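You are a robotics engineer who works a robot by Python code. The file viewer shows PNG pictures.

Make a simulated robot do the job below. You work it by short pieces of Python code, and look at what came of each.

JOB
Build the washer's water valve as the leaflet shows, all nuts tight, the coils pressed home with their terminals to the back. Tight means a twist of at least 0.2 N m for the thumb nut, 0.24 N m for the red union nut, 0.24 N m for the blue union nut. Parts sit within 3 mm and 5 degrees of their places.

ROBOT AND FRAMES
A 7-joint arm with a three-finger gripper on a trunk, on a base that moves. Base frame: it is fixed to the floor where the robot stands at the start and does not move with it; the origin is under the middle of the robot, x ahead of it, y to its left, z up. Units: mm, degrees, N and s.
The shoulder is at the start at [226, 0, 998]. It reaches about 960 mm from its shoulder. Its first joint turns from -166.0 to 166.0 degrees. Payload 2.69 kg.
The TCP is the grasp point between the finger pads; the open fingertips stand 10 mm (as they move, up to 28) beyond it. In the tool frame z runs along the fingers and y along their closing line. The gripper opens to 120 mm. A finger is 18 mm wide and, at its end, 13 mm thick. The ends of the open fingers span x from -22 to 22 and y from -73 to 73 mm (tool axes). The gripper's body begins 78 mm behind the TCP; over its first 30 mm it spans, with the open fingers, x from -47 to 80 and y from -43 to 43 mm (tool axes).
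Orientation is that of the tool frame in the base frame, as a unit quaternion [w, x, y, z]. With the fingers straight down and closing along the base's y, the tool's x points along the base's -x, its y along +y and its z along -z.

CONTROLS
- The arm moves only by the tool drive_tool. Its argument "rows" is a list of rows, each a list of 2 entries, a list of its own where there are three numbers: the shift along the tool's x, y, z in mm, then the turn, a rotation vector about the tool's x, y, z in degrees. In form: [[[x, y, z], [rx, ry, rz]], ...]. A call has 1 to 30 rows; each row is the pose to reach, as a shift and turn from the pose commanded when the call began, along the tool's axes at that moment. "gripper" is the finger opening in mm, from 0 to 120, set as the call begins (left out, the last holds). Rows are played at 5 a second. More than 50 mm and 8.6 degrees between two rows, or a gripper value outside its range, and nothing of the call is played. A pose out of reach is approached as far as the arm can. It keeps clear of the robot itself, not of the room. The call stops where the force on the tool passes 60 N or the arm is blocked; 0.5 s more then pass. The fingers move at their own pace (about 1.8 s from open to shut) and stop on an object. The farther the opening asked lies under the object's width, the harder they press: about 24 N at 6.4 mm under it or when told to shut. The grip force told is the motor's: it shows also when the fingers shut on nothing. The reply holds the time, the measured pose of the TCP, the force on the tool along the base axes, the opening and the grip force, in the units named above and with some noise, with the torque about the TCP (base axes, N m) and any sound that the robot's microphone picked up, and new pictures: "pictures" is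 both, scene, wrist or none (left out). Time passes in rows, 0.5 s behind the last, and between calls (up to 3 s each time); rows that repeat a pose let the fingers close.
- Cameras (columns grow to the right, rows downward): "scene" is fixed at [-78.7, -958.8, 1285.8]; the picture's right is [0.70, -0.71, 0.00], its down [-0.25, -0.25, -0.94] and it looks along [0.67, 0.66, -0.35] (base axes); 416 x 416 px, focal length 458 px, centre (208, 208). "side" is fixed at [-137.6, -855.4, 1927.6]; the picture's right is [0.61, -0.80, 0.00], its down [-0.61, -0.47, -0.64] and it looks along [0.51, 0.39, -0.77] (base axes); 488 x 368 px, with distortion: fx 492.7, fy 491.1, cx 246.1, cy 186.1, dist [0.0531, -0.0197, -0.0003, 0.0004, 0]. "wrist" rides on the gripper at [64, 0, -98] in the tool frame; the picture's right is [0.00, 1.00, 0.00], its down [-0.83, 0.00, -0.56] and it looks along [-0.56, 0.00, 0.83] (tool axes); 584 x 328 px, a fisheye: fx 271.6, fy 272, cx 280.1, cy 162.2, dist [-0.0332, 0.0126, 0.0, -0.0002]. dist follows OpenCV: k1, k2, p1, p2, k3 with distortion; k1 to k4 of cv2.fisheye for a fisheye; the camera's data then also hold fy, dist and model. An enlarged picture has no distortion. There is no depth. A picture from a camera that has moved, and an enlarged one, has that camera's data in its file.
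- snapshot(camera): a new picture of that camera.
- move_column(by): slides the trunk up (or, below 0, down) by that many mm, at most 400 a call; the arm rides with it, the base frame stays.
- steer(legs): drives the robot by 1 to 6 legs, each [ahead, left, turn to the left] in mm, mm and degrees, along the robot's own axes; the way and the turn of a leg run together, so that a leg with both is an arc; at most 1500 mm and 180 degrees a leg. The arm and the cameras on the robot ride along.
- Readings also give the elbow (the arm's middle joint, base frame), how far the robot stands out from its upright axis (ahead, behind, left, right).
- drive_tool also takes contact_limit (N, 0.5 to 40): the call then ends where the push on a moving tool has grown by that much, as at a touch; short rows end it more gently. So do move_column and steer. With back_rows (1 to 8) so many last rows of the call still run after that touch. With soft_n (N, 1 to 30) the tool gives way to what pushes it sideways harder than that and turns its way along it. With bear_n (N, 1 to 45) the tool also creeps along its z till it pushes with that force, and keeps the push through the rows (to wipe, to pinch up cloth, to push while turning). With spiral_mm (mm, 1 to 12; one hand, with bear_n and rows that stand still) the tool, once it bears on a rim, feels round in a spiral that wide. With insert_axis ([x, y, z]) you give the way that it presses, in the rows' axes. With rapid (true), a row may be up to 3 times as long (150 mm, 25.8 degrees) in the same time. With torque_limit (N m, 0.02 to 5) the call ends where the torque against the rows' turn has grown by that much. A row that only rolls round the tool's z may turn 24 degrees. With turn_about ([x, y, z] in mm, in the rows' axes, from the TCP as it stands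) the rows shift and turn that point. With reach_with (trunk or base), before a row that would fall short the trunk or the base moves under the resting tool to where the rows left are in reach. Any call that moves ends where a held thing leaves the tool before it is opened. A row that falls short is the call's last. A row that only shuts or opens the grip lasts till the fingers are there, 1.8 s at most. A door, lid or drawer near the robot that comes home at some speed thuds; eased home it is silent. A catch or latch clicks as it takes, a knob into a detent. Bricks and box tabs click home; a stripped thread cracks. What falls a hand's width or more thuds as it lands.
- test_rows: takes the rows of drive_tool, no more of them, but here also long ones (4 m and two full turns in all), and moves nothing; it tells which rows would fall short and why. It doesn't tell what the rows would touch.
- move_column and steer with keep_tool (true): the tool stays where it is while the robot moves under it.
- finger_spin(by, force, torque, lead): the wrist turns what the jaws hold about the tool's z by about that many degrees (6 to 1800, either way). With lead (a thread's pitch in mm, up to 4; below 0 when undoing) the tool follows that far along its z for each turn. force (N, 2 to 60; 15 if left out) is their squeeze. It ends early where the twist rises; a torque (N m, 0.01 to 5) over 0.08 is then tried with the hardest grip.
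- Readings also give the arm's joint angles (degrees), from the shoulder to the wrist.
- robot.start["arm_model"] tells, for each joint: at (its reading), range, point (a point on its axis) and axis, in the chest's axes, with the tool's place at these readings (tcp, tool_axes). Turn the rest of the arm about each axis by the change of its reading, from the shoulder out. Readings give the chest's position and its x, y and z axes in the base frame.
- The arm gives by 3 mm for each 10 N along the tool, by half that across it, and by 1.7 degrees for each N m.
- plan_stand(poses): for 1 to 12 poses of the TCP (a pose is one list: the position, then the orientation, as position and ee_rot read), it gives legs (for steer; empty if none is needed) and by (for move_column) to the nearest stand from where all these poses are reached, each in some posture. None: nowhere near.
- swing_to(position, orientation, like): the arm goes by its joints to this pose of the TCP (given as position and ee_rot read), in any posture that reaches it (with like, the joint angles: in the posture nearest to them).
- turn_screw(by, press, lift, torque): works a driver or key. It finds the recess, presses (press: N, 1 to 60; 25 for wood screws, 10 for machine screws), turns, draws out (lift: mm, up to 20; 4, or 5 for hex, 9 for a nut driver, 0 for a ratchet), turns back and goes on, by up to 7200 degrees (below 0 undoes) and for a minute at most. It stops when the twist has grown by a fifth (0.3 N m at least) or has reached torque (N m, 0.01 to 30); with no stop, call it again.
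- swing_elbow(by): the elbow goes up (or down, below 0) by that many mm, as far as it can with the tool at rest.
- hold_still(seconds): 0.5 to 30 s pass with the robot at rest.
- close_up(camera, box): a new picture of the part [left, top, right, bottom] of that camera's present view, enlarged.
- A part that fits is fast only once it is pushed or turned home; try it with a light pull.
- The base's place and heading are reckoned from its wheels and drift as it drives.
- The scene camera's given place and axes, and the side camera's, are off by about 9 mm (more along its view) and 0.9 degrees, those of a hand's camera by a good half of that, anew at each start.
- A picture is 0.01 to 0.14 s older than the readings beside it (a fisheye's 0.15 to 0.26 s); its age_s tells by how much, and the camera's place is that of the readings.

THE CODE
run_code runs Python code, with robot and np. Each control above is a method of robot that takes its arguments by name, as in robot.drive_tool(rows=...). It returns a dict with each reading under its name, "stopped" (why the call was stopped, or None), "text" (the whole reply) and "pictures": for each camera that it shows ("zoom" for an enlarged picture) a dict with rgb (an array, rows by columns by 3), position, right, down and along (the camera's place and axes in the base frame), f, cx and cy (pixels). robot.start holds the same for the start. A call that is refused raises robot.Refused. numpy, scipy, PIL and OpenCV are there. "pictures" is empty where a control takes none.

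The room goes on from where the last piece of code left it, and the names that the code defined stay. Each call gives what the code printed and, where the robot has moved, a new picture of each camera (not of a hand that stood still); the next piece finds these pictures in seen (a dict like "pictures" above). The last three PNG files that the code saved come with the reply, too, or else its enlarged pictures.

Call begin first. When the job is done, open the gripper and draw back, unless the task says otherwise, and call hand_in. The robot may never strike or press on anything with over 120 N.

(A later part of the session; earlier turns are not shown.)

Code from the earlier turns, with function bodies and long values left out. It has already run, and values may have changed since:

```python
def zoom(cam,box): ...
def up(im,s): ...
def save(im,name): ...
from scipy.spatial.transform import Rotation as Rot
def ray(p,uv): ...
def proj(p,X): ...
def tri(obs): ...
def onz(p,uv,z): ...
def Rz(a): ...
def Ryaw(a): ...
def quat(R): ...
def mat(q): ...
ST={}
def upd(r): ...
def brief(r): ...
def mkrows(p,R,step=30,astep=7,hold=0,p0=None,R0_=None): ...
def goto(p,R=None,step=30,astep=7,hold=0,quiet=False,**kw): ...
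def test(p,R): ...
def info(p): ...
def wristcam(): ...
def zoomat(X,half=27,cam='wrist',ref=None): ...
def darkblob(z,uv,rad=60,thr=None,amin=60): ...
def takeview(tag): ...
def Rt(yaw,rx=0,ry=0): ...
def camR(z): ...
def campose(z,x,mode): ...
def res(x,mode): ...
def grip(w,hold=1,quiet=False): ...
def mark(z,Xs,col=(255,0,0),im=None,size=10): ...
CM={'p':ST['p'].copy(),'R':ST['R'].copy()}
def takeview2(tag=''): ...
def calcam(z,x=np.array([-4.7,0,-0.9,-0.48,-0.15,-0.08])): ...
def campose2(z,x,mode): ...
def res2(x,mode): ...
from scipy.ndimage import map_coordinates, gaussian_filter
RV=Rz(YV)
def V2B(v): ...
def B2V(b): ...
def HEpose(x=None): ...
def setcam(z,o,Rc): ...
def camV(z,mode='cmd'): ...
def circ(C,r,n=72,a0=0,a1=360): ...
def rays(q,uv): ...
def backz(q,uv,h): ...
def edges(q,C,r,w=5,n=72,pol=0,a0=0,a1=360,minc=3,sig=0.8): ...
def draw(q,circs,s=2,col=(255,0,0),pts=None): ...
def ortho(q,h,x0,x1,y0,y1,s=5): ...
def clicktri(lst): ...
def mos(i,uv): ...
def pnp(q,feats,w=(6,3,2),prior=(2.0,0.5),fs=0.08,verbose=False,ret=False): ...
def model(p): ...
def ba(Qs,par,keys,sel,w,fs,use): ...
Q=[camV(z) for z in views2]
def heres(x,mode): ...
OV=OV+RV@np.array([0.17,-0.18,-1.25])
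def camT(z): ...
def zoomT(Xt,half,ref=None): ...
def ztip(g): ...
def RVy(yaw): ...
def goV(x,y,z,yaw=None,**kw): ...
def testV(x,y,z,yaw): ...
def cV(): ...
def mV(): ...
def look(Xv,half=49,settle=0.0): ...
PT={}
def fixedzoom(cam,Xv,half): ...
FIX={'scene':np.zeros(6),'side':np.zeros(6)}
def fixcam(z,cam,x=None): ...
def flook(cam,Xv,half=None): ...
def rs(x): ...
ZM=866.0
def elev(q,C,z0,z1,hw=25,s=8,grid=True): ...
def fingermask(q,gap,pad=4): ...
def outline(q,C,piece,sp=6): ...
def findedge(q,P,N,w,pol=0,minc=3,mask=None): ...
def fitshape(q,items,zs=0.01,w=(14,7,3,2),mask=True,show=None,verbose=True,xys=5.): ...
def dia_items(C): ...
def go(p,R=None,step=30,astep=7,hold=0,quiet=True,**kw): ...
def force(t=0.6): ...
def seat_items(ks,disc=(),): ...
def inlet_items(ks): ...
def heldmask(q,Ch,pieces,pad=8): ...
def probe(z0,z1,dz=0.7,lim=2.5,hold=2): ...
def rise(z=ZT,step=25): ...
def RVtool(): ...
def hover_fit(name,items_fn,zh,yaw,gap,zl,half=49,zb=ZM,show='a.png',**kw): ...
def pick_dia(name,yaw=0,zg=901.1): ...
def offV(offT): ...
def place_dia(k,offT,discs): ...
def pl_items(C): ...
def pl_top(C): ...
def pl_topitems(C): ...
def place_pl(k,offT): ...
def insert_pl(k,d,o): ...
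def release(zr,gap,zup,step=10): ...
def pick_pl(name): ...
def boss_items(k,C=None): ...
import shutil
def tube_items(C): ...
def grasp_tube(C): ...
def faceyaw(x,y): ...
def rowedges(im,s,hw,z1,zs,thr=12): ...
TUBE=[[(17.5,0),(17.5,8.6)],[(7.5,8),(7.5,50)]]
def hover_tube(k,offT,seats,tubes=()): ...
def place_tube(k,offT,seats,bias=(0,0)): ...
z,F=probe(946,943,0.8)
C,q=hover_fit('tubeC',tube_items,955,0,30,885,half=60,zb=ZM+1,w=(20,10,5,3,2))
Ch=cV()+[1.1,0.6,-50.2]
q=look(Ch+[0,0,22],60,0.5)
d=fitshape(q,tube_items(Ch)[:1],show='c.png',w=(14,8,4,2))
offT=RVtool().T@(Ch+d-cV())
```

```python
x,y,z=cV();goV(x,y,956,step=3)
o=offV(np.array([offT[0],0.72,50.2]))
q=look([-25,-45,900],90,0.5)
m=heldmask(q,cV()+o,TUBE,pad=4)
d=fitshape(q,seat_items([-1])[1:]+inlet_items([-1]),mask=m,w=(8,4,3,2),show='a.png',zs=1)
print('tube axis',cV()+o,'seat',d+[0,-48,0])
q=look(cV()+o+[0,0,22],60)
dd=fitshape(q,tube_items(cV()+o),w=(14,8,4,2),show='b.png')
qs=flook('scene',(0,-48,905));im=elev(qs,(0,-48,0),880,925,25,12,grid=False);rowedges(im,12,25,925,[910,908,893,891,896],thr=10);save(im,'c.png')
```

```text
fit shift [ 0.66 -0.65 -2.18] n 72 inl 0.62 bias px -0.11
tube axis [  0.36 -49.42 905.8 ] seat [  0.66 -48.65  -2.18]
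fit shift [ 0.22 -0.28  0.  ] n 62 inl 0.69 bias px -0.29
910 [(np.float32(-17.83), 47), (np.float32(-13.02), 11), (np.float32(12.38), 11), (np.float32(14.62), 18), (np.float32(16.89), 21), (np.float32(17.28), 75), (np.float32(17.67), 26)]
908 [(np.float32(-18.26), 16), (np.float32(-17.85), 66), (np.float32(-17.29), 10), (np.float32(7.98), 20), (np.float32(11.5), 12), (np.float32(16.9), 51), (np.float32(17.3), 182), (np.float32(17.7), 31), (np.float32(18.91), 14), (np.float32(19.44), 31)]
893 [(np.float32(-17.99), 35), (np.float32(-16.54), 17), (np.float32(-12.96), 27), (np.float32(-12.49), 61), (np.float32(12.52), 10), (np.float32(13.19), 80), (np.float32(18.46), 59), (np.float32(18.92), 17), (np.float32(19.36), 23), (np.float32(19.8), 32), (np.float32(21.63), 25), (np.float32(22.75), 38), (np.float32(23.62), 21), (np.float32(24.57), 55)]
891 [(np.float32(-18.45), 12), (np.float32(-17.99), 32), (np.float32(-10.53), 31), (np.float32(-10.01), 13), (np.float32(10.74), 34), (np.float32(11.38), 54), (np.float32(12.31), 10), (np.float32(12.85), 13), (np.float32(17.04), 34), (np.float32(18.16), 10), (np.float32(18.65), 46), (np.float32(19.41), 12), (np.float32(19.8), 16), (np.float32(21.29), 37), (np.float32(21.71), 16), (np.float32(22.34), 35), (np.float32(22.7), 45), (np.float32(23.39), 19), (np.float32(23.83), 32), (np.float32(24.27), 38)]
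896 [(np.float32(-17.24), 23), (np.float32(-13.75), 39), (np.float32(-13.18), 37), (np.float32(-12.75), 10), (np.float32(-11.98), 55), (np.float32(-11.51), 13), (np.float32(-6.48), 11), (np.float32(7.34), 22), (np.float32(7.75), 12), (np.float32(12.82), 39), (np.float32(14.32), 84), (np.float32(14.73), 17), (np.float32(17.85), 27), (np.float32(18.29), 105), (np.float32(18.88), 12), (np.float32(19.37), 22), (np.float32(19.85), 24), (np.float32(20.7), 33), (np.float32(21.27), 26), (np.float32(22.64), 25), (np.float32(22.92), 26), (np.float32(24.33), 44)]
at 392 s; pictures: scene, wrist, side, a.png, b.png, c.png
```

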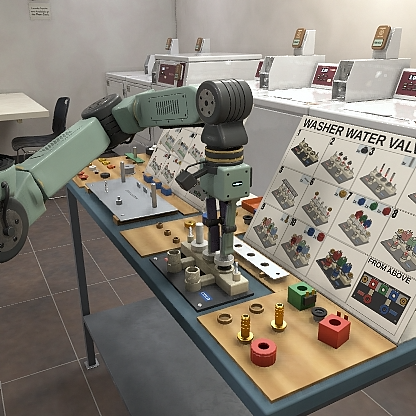

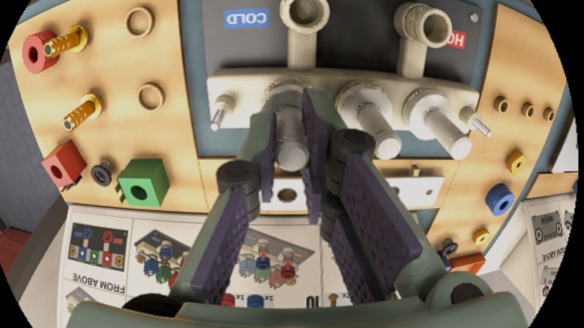

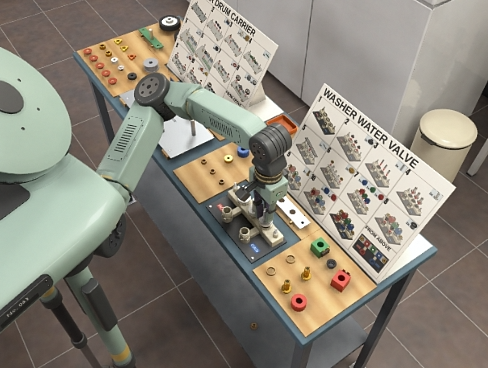

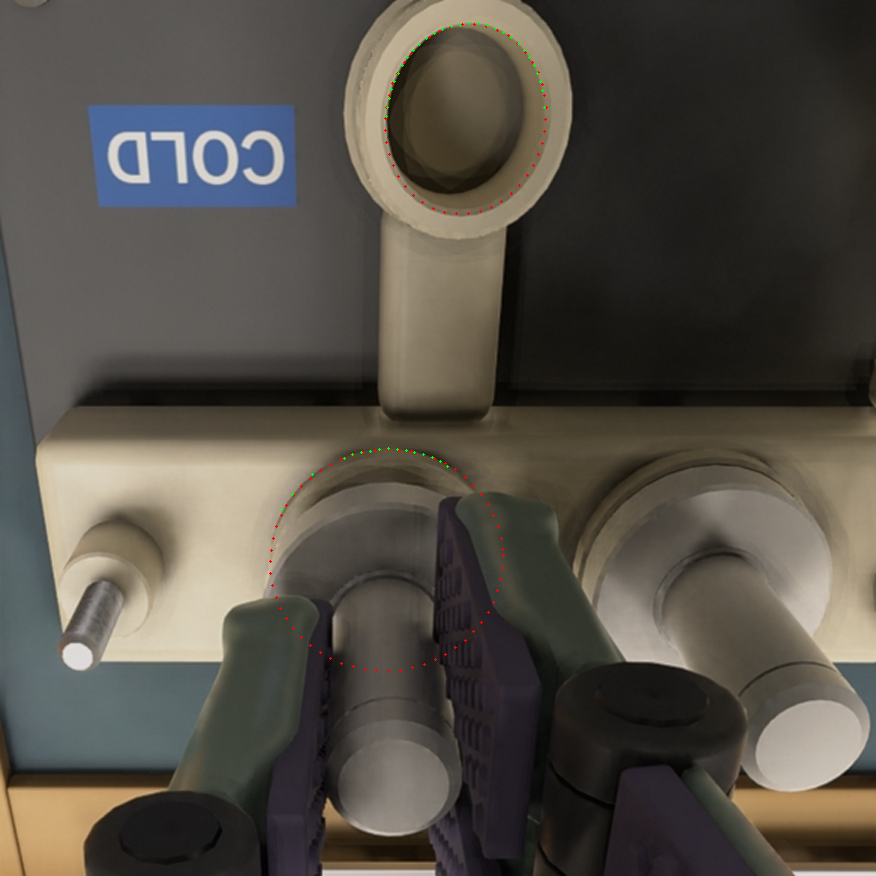

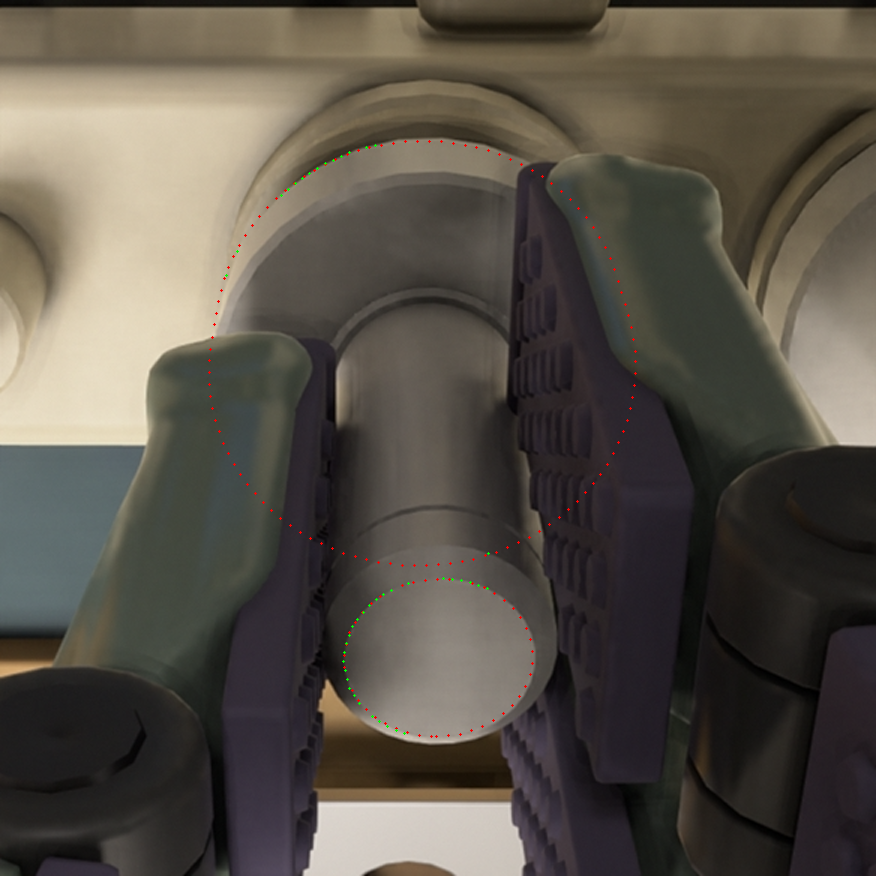

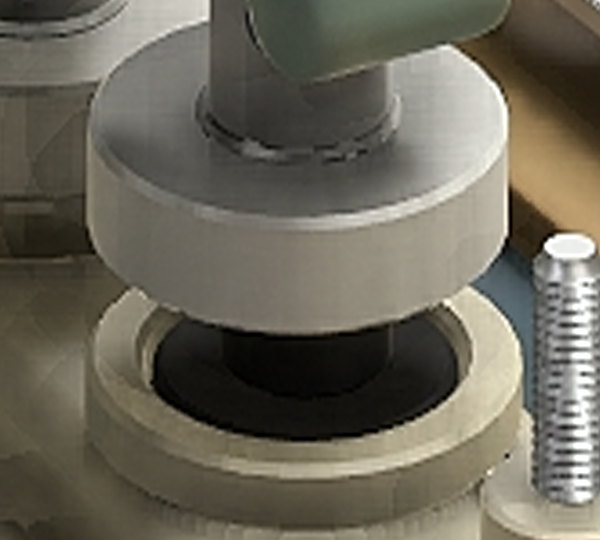

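```python
x,y,z=cV();goV(x+1.0,y+0.65,956,step=3)
qs=flook('scene',(0,-48,905));im=elev(qs,(0,-48,0),880,925,25,12,grid=False);rowedges(im,12,25,925,[908,893],thr=30)
z,F=probe(954.6,943,1.2,lim=3)
save(np.hstack([elev(flook(c,(0,-48,910)),(0,-48,0),880,945,30,8) for c in('scene','side')]),'b.png')
```

```text
908 [(np.float32(-17.19), 57), (np.float32(17.5), 47), (np.float32(17.9), 170), (np.float32(18.29), 34), (np.float32(19.45), 33)]
893 [(np.float32(-18.0), 37), (np.float32(-12.53), 50), (np.float32(13.18), 79), (np.float32(18.46), 59), (np.float32(19.8), 33), (np.float32(22.75), 37), (np.float32(24.56), 56)]
z 954.6 meas 954.0 F [-1.6  1.  -0.5]
z 953.4 meas 953.2 F [-1.5  0.  -0.6]
z 952.2 meas 951.1 F [-0.9 -0.6 -0.6]
z 951.0 meas 951.2 F [-0.9 -0.2 -0.7]
z 949.8 meas 949.0 F [ 0.1 -0.3 -1.3]
z 948.6 meas 948.8 F [-0.3  0.9 -1.1]
z 947.4 meas 947.9 F [-0.7  0.3 -0.9]
z 946.2 meas 945.6 F [-0.5 -0.2 -1.2]
z 945.0 meas 946.1 F [-1.   0.7  2.3]
z 943.8 meas 946.1 F [-1.2  1.7  0.9]
at 400 s; pictures: scene, wrist, side, b.png
```

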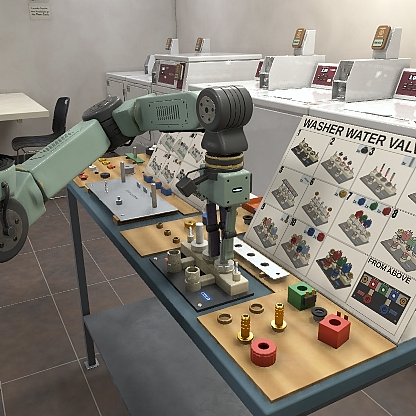

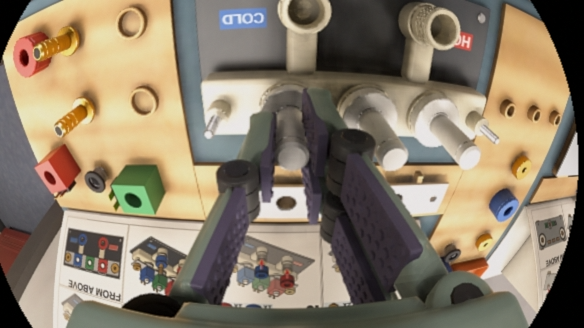

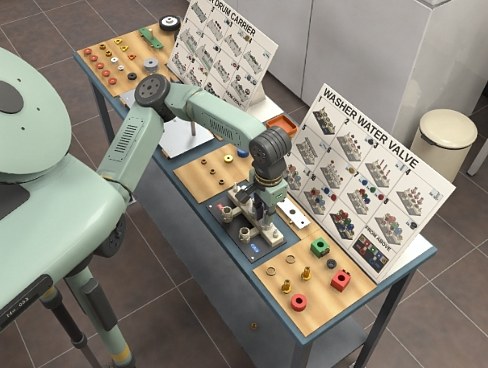

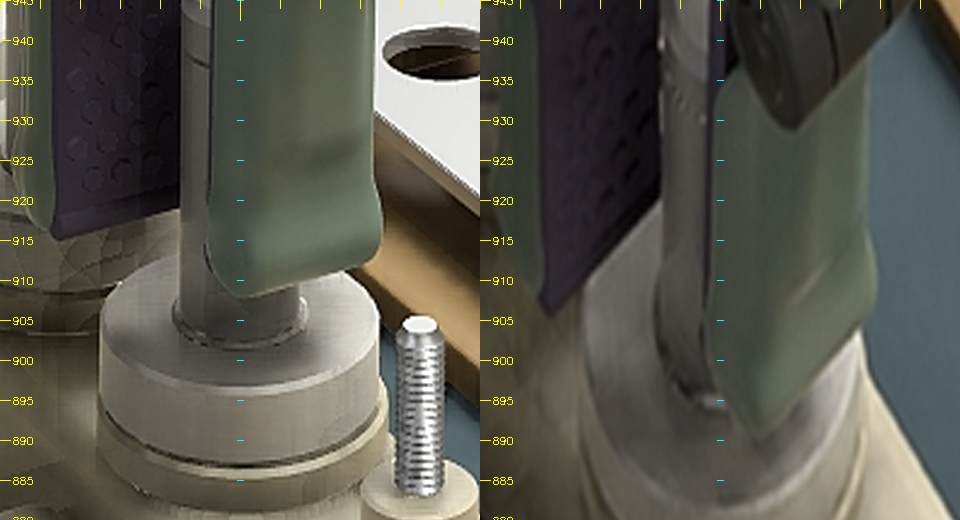

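```python
release(945.3,28,985);rise()
goV(10,0,1020,0,gripper=100,hold=4)
q=look([15,0,905],110,0.5)
d=fitshape(q,inlet_items([1,-1])+[((89.1,y,877.9),[(r,0)],1) for y,r in((-90.1,3.82),(-48,8.51),(0,8.51),(48,8.51),(90.1,3.82))],w=(6,3,2),zs=1);print(d)
for k in(-1,0,1):
    qq=look([0,48*k,920],49);C=np.array([0,48*k,895.3])+d
    print(k,fitshape(qq,tube_items(C)[1:],w=(12,5,3,2),verbose=False))
save(up(q['rgb'],1.5),'a.png')
im=ortho(Q[11],877.9,60,120,-115,115,5);save(im,'b.png')
G=gaussian_filter(im.astype(np.float32).mean(2),1)
for col in(200,450,700,950):
    g=np.diff(G[:,col]);print(120-(np.argmax(g[:140])+.5)/5,120-(np.argmin(g[160:])+160.5)/5)
g=np.diff(G[110]);print(115-(np.argmax(g[:200])+.5)/5,115-(np.argmin(g[900:])+900.5)/5)
save(np.hstack([elev(flook('scene',(0,48*k,915)),(0,48*k,0),885,955,24,8) for k in(1,0,-1)]),'c.png')
```

```text
fit shift [ 1.14 -0.92  1.55] n 101 inl 0.93 bias px -0.05
[ 1.14 -0.92  1.55]
-1 [0.03 0.41 0.  ]
0 [ 0.32  0.02 -0.  ]
1 [-0.15  0.25 -0.  ]
114.5 71.3
114.7 71.3
114.5 71.3
114.7 71.3
101.7 -101.9
at 405 s; pictures: scene, wrist, side, a.png, b.png, c.png
```

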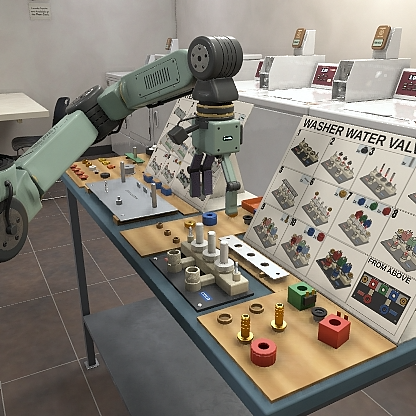

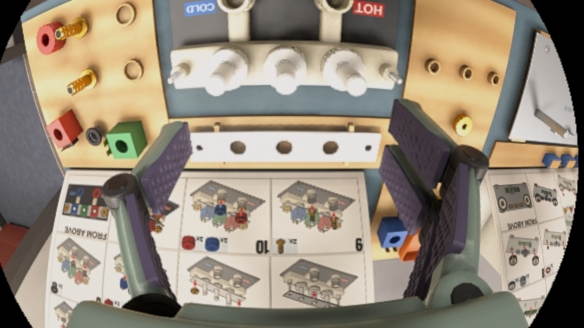

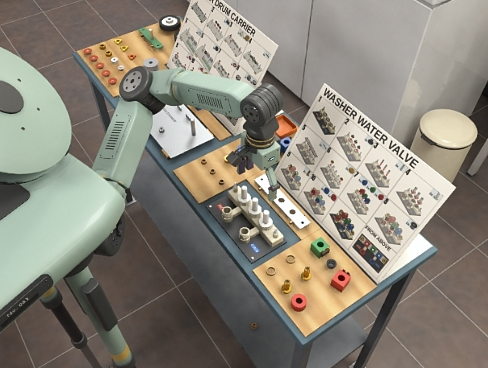

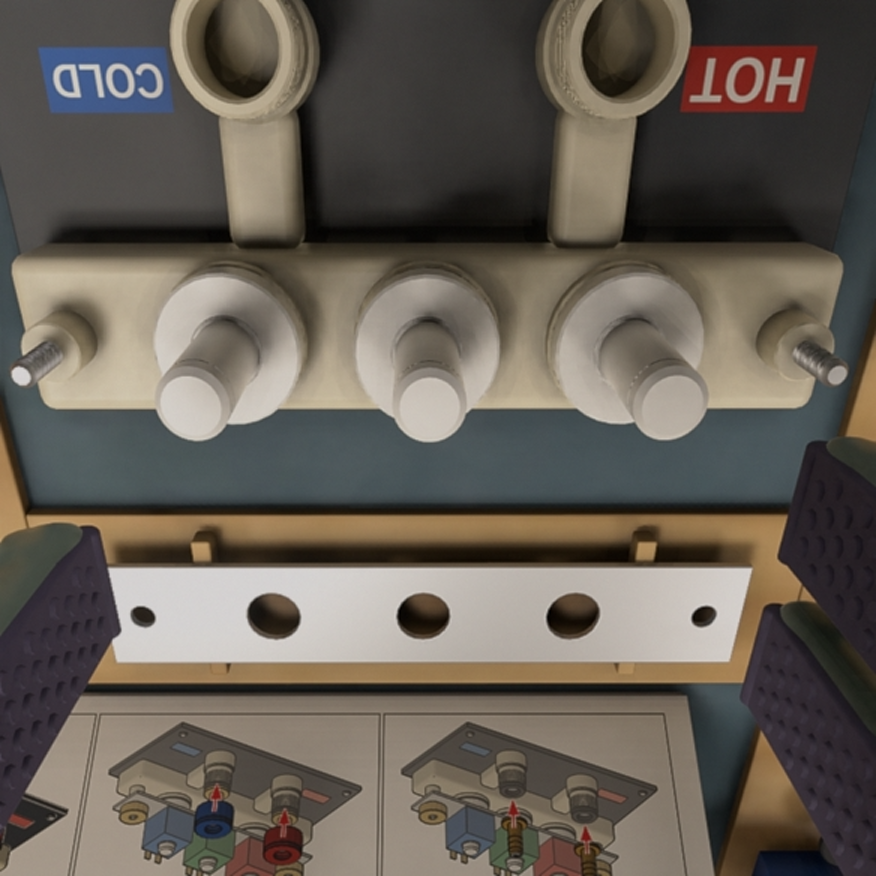

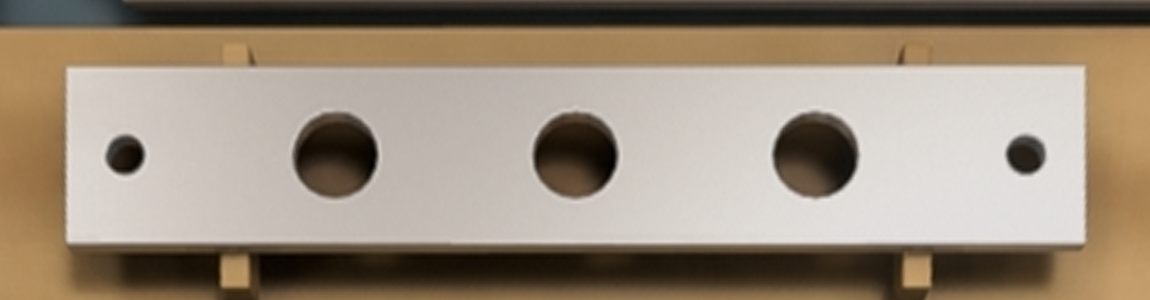

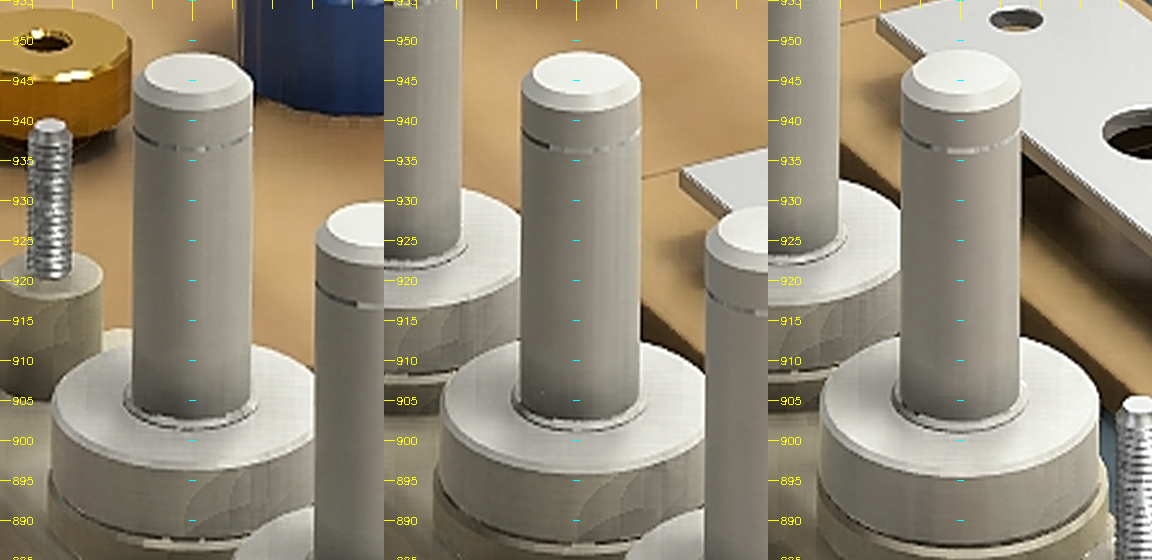

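```python
print(Rot.from_matrix(CM['R'].T@ST['R']).as_rotvec(degrees=True),mV()-cV())
OV=OV+RV@np.array([0.6,-0.7,0.9])
for k in PT: PT[k]=PT[k]-np.array([0.6,-0.7,0.9])*0
def plate_items(C,a=0,ys=((-90.1,3.82),(-48,8.51),(0,8.51),(48,8.51),(90.1,3.82))):
    return [((C[0]-y*np.sin(np.radians(a)),C[1]+y*np.cos(np.radians(a)),C[2]),[(r,0)],0) for y,r in ys]
def fitplate(q,C,a=0,show=None,mask=True,w=(10,5,3,2),zs=0.01):
    out=[]
    for it in plate_items(C,a):
        uv=proj(q,it[0])[0]
        if min(uv)<0 or max(uv)>q['rgb'].shape[0]: continue
        d=fitshape(q,[it],w=w,verbose=False,mask=mask)
        if d is not None: out.append(np.array(it[0])+d)
    out=np.array(out);print(out)
    if show: fitshape(q,plate_items(C,a),w=w,show=show,mask=mask,zs=zs)
    return out
print(testV(89,0,1000,90),testV(89,0,899,90))
goV(60,0,1020,90,gripper=46);goV(89,0,990);goV(89,0,930,step=15,contact_limit=6)
q=look([89,0,878],120,0.5);H=fitplate(q,(89.1,0,877.9),show='a.png');print(ST['r']['elbow'])
```

```text
[0.02 0.11 0.24] [-1.41  0.71  0.15]
every row is in reach every row is in reach
[[ 89.48 -48.02 877.9 ]
 [ 89.33  -0.08 877.9 ]
 [ 89.18  47.87 877.9 ]
 [ 89.06  89.73 877.9 ]]
fit shift [ 0.28 -0.07 -0.  ] n 99 inl 0.91 bias px -0.07
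[491.8, -89.6, 1119.5]
at 412 s; pictures: scene, wrist, side, a.png
```

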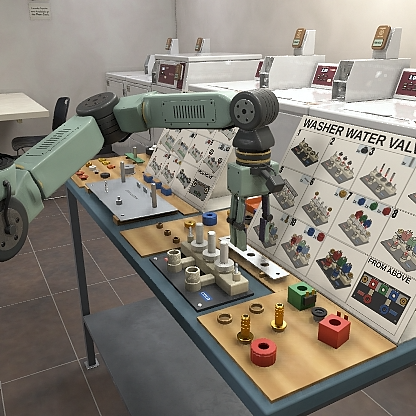

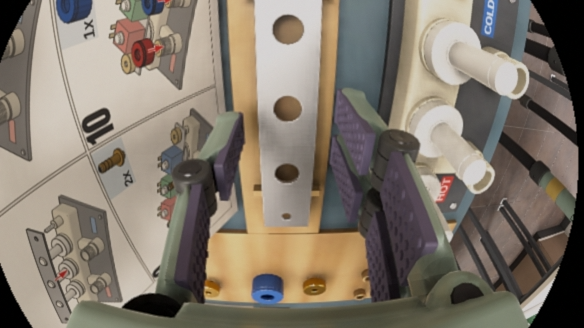

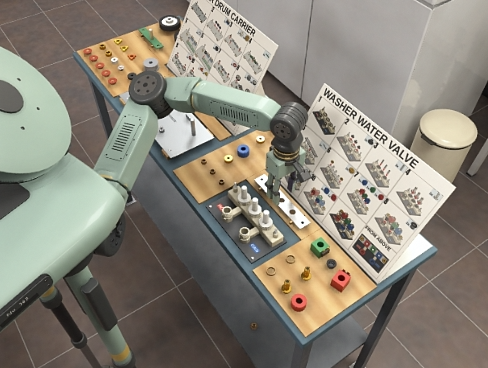

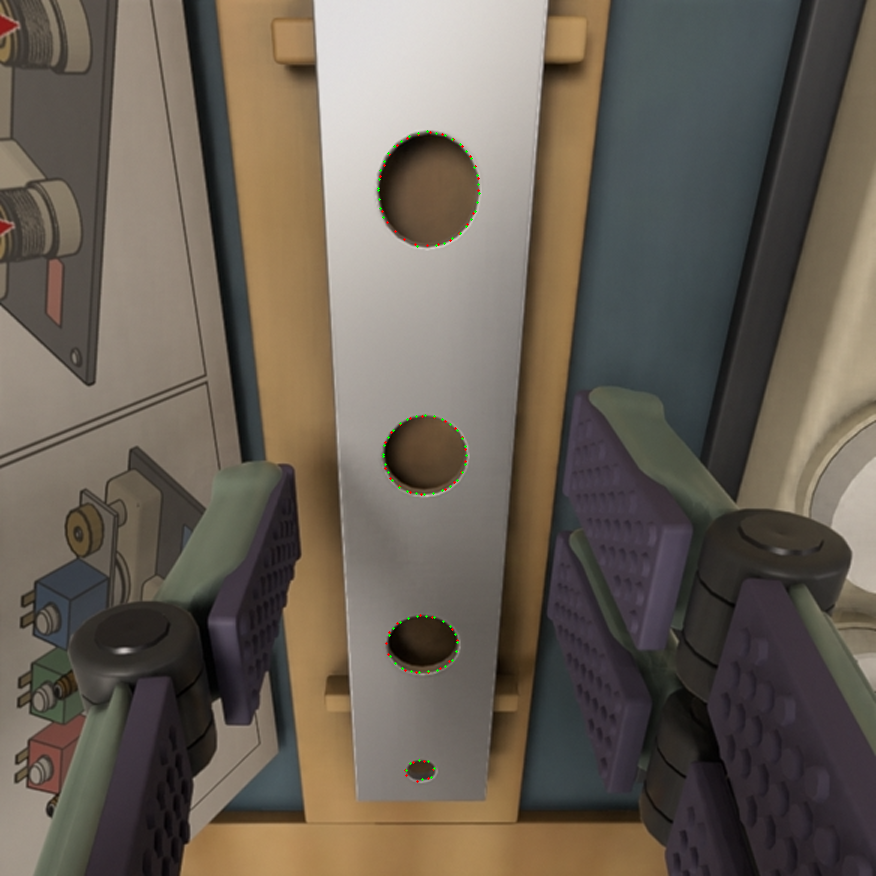

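```python
YP=90.17
goV(89.33,-0.08,899.5,YP,step=6,contact_limit=4);print(force())
grip(31,3)
goV(89.33,-0.08,915,step=4);brief(ST['r'])
goV(89.33,-0.08,950,step=10)
Ch=cV()+[0,0,877.9-899.5];q=look(Ch,120,0.5);H=fitplate(q,Ch,0.17,show='a.png',zs=2)
qs=flook('scene',Ch,70);save(up(qs['rgb'],2),'b.png')
```

```text
[ 0.06 -0.19  0.  ]
t 415.7 p [574.4, -439.7, 898.2] F [0.5, -0.7, -1.0] M [0.0, -0.01, 0.0] gap 36.0 gf 14.0 stop None
t 416.8 p [573.4, -440.0, 915.5] F [-0.2, -0.5, -2.0] M [0.0, 0.02, -0.03] gap 36.0 gf 14.5 stop None
[[ 89.75 -47.98 928.4 ]
 [ 89.6    0.13 928.4 ]
 [ 89.34  48.22 928.4 ]
 [ 89.41  89.9  928.4 ]]
fit shift [0.26 0.1  0.2 ] n 112 inl 0.75 bias px -0.3
at 419 s; pictures: scene, wrist, side, a.png, b.png
```

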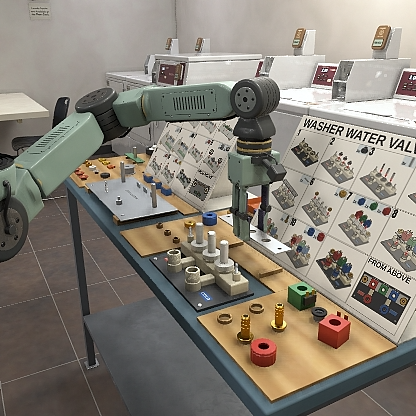

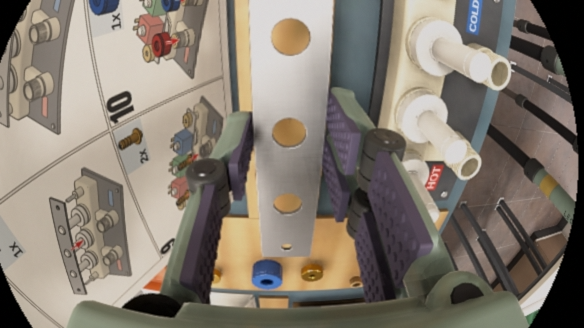

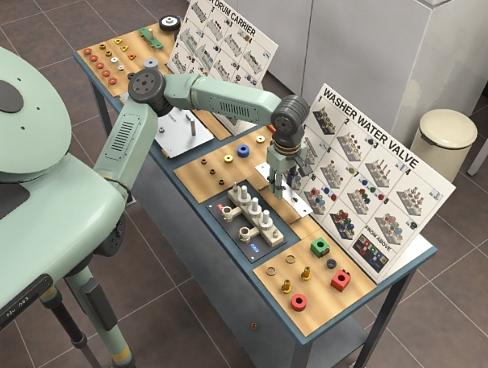

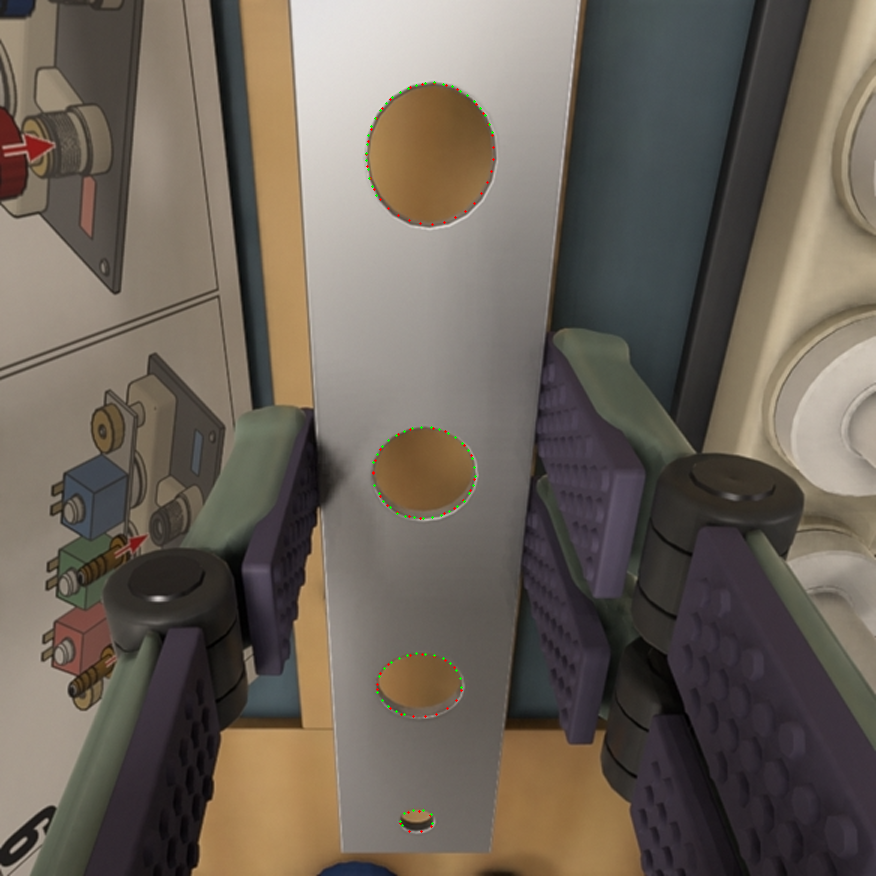

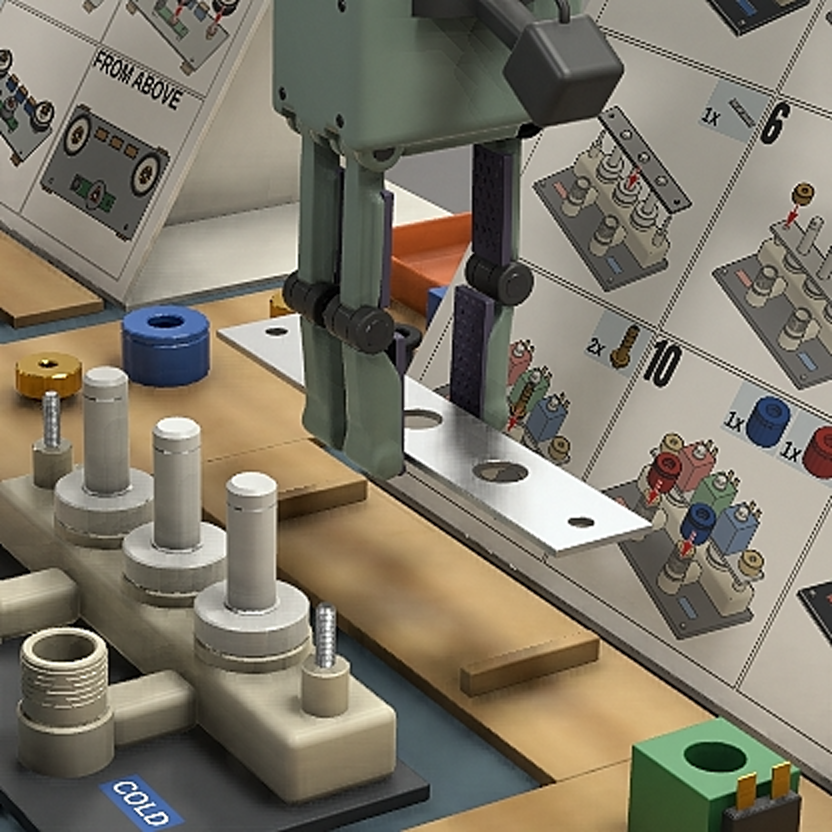

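```python
oP=np.array([0.27,0.2,-21.45])
goV(89.33,-0.08,990,step=15);goV(-oP[0],-oP[1],990,step=20);goV(-oP[0],-oP[1],972.5,step=4,contact_limit=3)
upd(robot.hold_still(seconds=0.5))
def tubetop(k,d=(0,0,0)): return [((d[0],48*k+d[1],945.2+d[2]),[(6.0,0)],0)]
Ch=cV()+oP;ims=[]
for k in(-1,0,1):
    qq=look([0,48*k,947],35)
    h=fitshape(qq,[(Ch+[0,48*k,0],[(8.51,0)],0)],w=(6,3,2),verbose=False)
    t=fitshape(qq,tubetop(k),w=(12,6,3,2),verbose=False,mask=None)
    print(k,'hole',Ch[:2]+h[:2],'tube',t)
    ims.append(draw(qq,[(Ch+[0,48*k,0]+h,8.51),(np.array([0,48*k,945.2])+(t if t is not None else 0),6.0)],s=1))
save(np.hstack(ims),'a.png')
qs=flook('scene',Ch,70);save(up(qs['rgb'],2),'b.png')
```

```text
-1 hole [ 0.29 -0.01] tube [ 0.46 -0.36  0.  ]
0 hole [-0.3   0.18] tube [-0.29  0.31 -0.  ]
1 hole [-0.33  0.06] tube [-0.56  0.57 -0.  ]
at 423 s; pictures: scene, wrist, side, a.png, b.png
```

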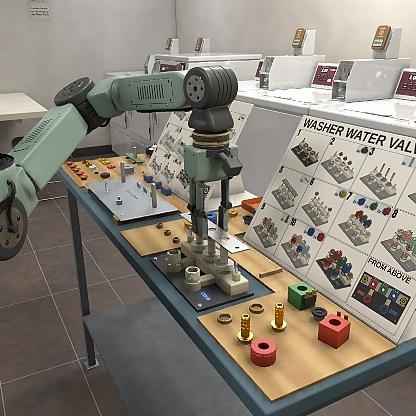

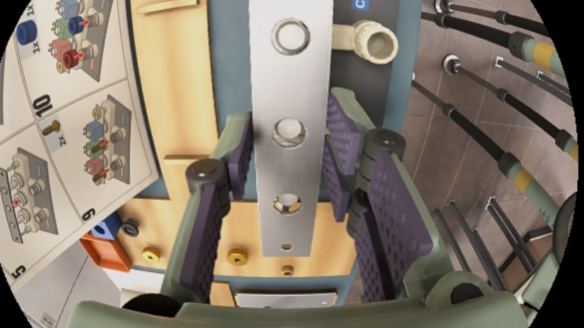

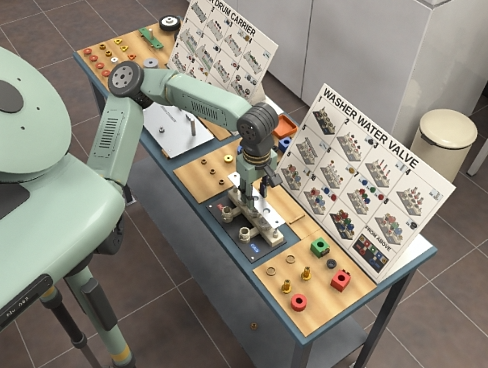

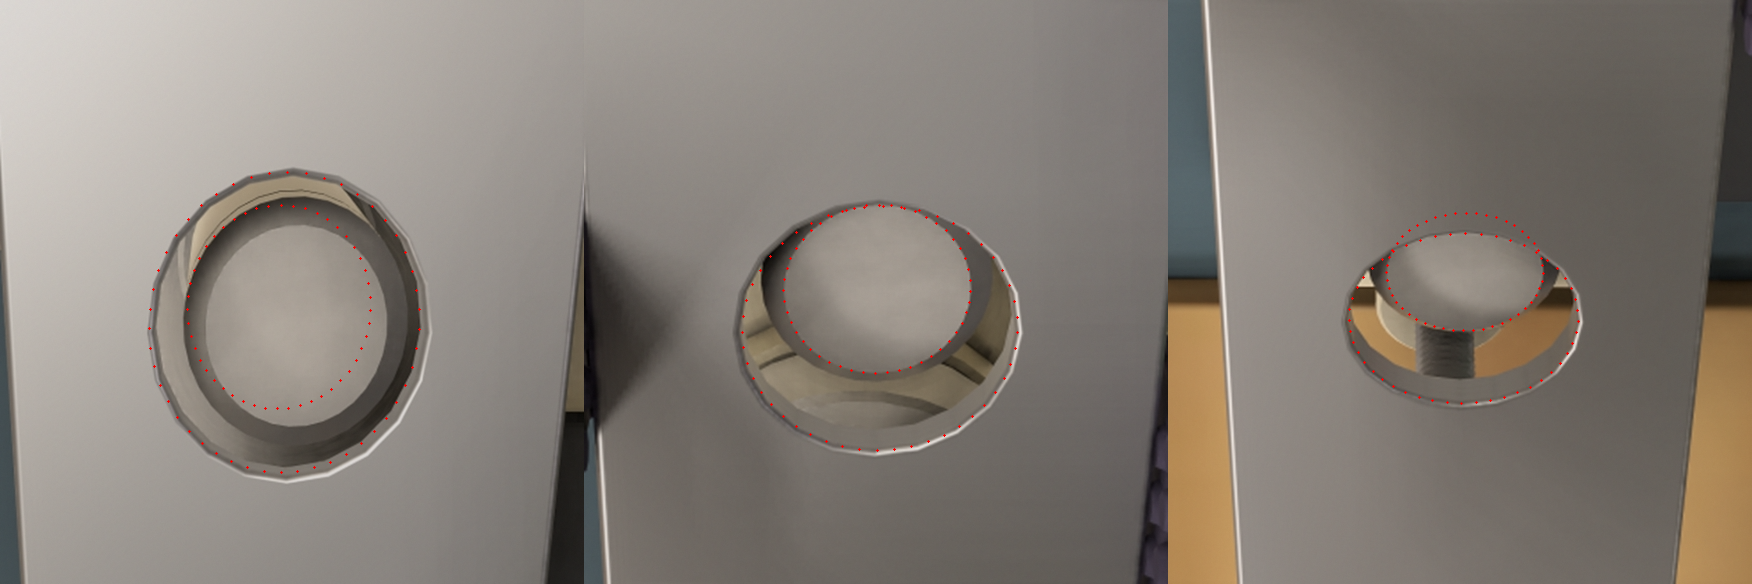

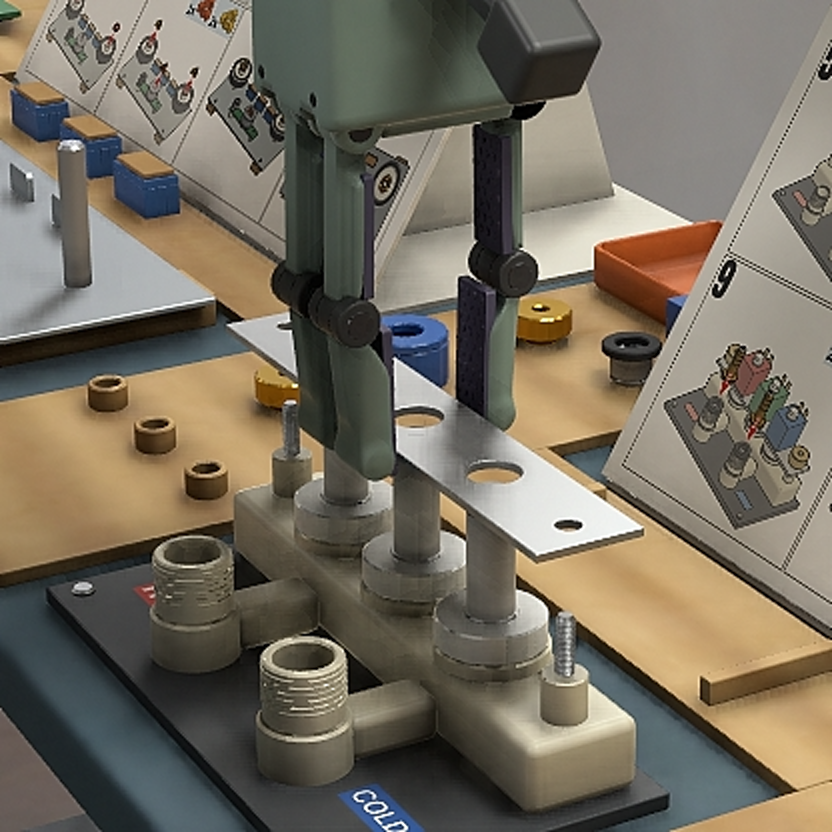

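```python
x,y,z=cV();YP=89.82
goV(x-0.5,y+0.15,z,YP,step=3)
r=goV(x-0.5,y+0.15,958,step=2,contact_limit=2.5);brief(r)
if not r['stopped']:
    r=goV(x-0.5,y+0.15,951,step=2,contact_limit=2.5);brief(r)
upd(robot.hold_still(seconds=0.5))
Ch=cV()+oP;ims=[]
for yy in(-48,0,90):
    qq=look([0,yy,930],35);ims.append(qq['rgb'])
save(np.hstack(ims),'a.png')
save(np.hstack([elev(flook(c,(0,yy,920)),(0,yy,0),900,945,20,10) for c,yy in(('scene',-90),('side',-90),('scene',90),('side',90))]),'b.png')
```

```text
t 425.1 p [490.4, -411.6, 957.3] F [0.2, 0.0, -1.2] M [0.02, -0.01, -0.02] gap 36.0 gf 14.0 stop None
t 426.4 p [488.7, -411.3, 950.8] F [0.0, 0.0, -1.6] M [-0.01, -0.01, -0.03] gap 36.0 gf 14.4 stop None
at 427 s; pictures: scene, wrist, side, a.png, b.png
```

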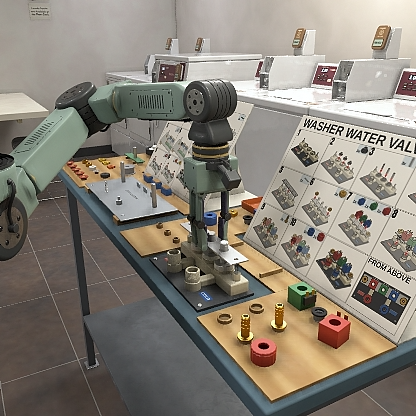

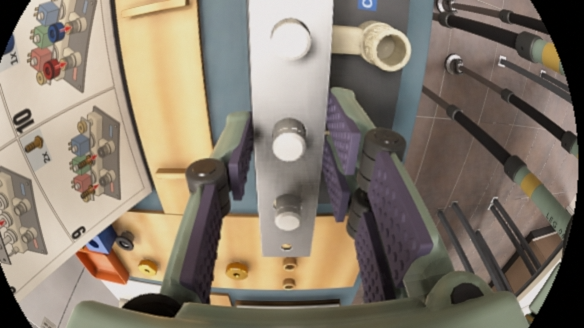

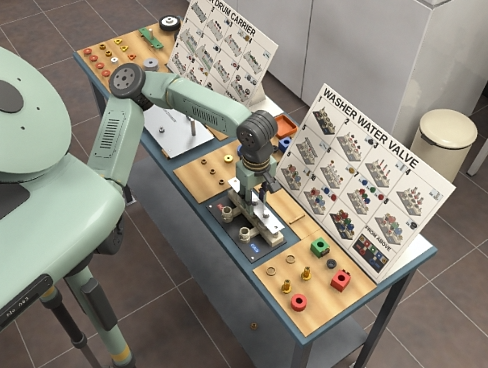

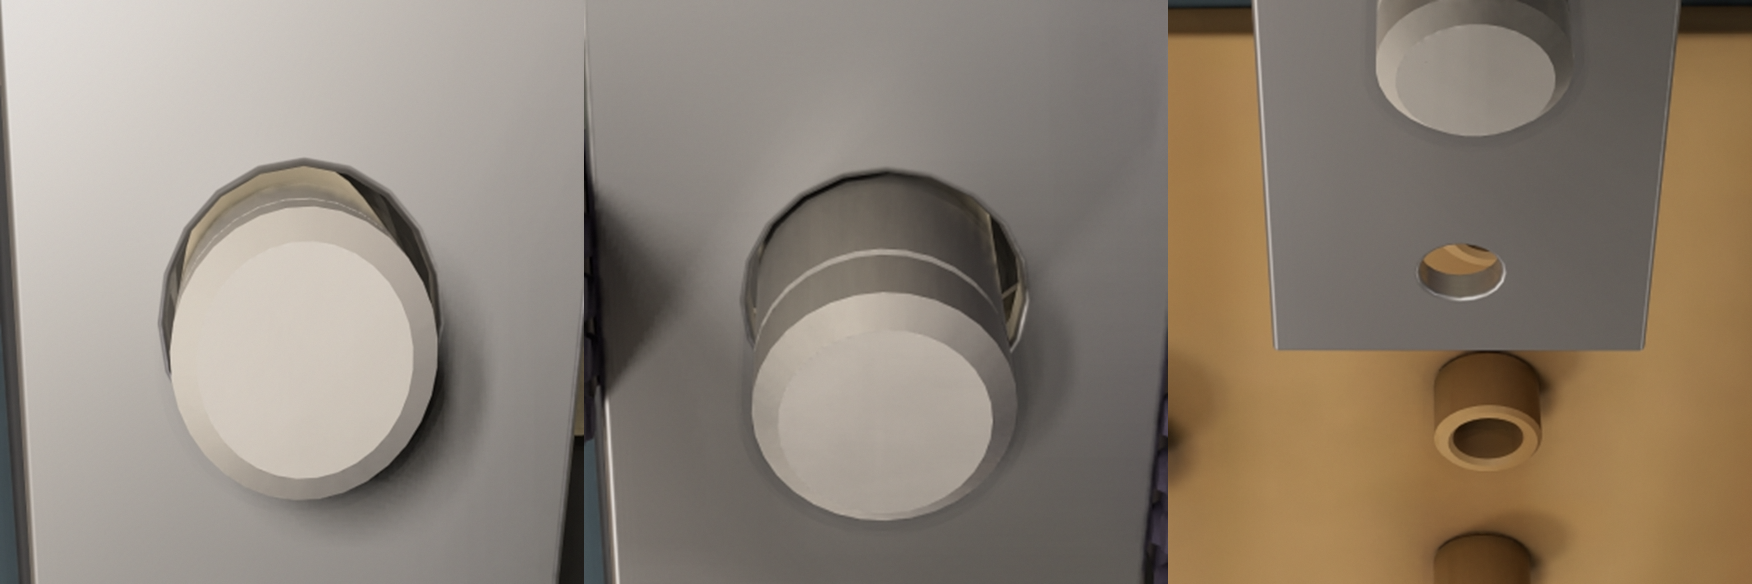

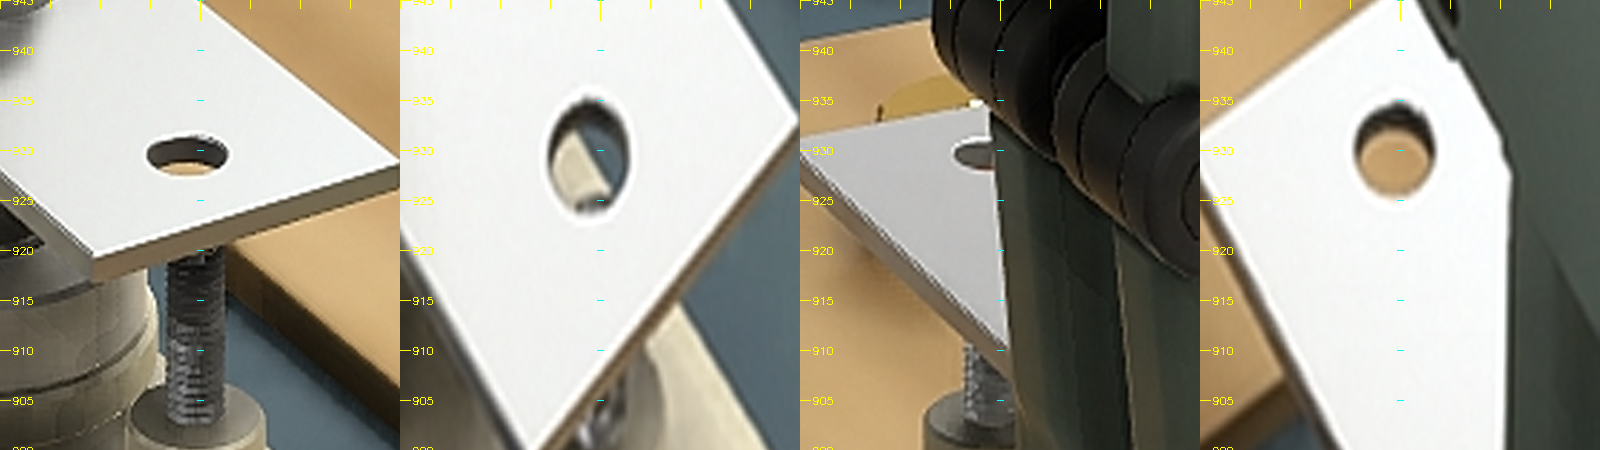

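```python
for c in FIX: FIX[c][:3]+=np.array([0.6,-0.7,0.9])
x,y,z=cV();YP=90.0
goV(x+0.42,y-0.15,z,YP,step=3)
z,F=probe(949.5,942,1.0,lim=2.5)
save(np.hstack([elev(flook(c,(0,yy,920)),(0,yy,0),900,945,20,10) for c,yy in(('scene',-90),('side',-90),('scene',90),('side',90))]),'b.png')
```

```text
z 949.5 meas 950.1 F [-0.6  0.8  0.2]
z 948.5 meas 948.6 F [-1.  -0.4  0.5]
z 947.5 meas 946.8 F [-1.  -0.2  1.1]
z 946.5 meas 946.9 F [-0.4 -0.9  0.7]
z 945.5 meas 944.8 F [-1.1 -0.2  1.6]
z 944.5 meas 943.5 F [0.3 0.9 1. ]
z 943.5 meas 943.8 F [-0.4 -0.6  1.2]
z 942.5 meas 942.1 F [-0.4  0.4  1.1]
at 434 s; pictures: scene, wrist, side, b.png
```

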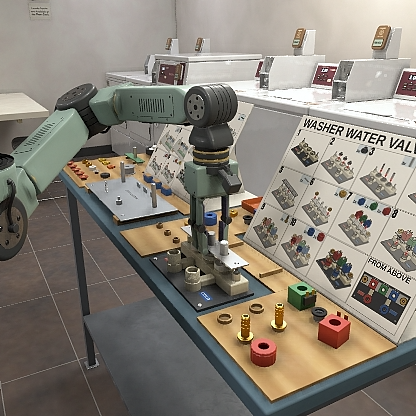

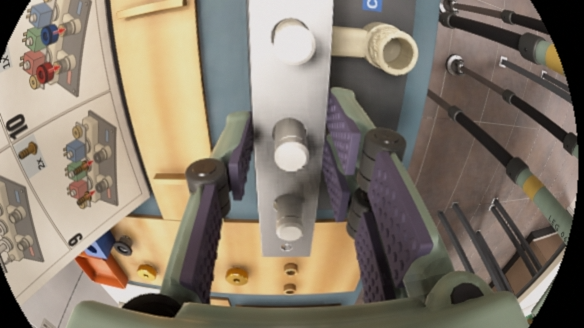

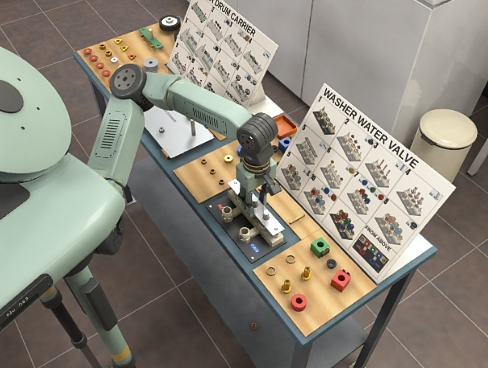

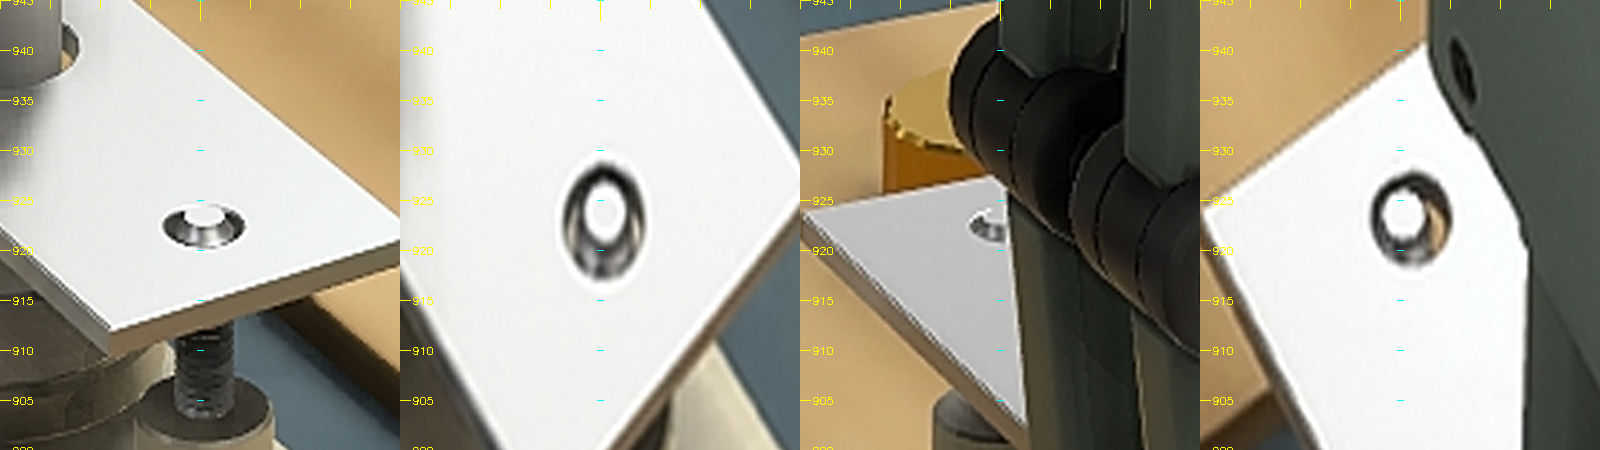

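```python
x,y,z=cV();YP=90.15
goV(x-0.25,y,z,YP,step=3)
z,F=probe(940.5,925,1.5,lim=3.2)
save(np.hstack([elev(flook(c,(0,yy,910)),(0,yy,0),885,935,25,8) for c,yy in(('scene',-90),('scene',-48),('scene',0),('side',90))]),'b.png')
```

```text
z 940.5 meas 939.4 F [-0.4 -0.9 -0.3]
z 939.0 meas 939.5 F [-0.7  0.7 -0.8]
z 937.5 meas 937.6 F [-0.7  0.3 -0.7]
z 936.0 meas 936.4 F [-0.8 -0.2  0.1]
z 934.5 meas 933.8 F [ 0.1  0.4 -0.2]
z 933.0 meas 932.9 F [-0.3 -0.2 -0.5]
z 931.5 meas 931.5 F [-0.5  1.1 -0.5]
z 930.0 meas 929.4 F [-0.6  0.9  0. ]
z 928.5 meas 929.5 F [ 0.2 -0.   1.3]
z 927.0 meas 929.5 F [-0.4  1.5  6.7]
at 442 s; pictures: scene, wrist, side, b.png
```

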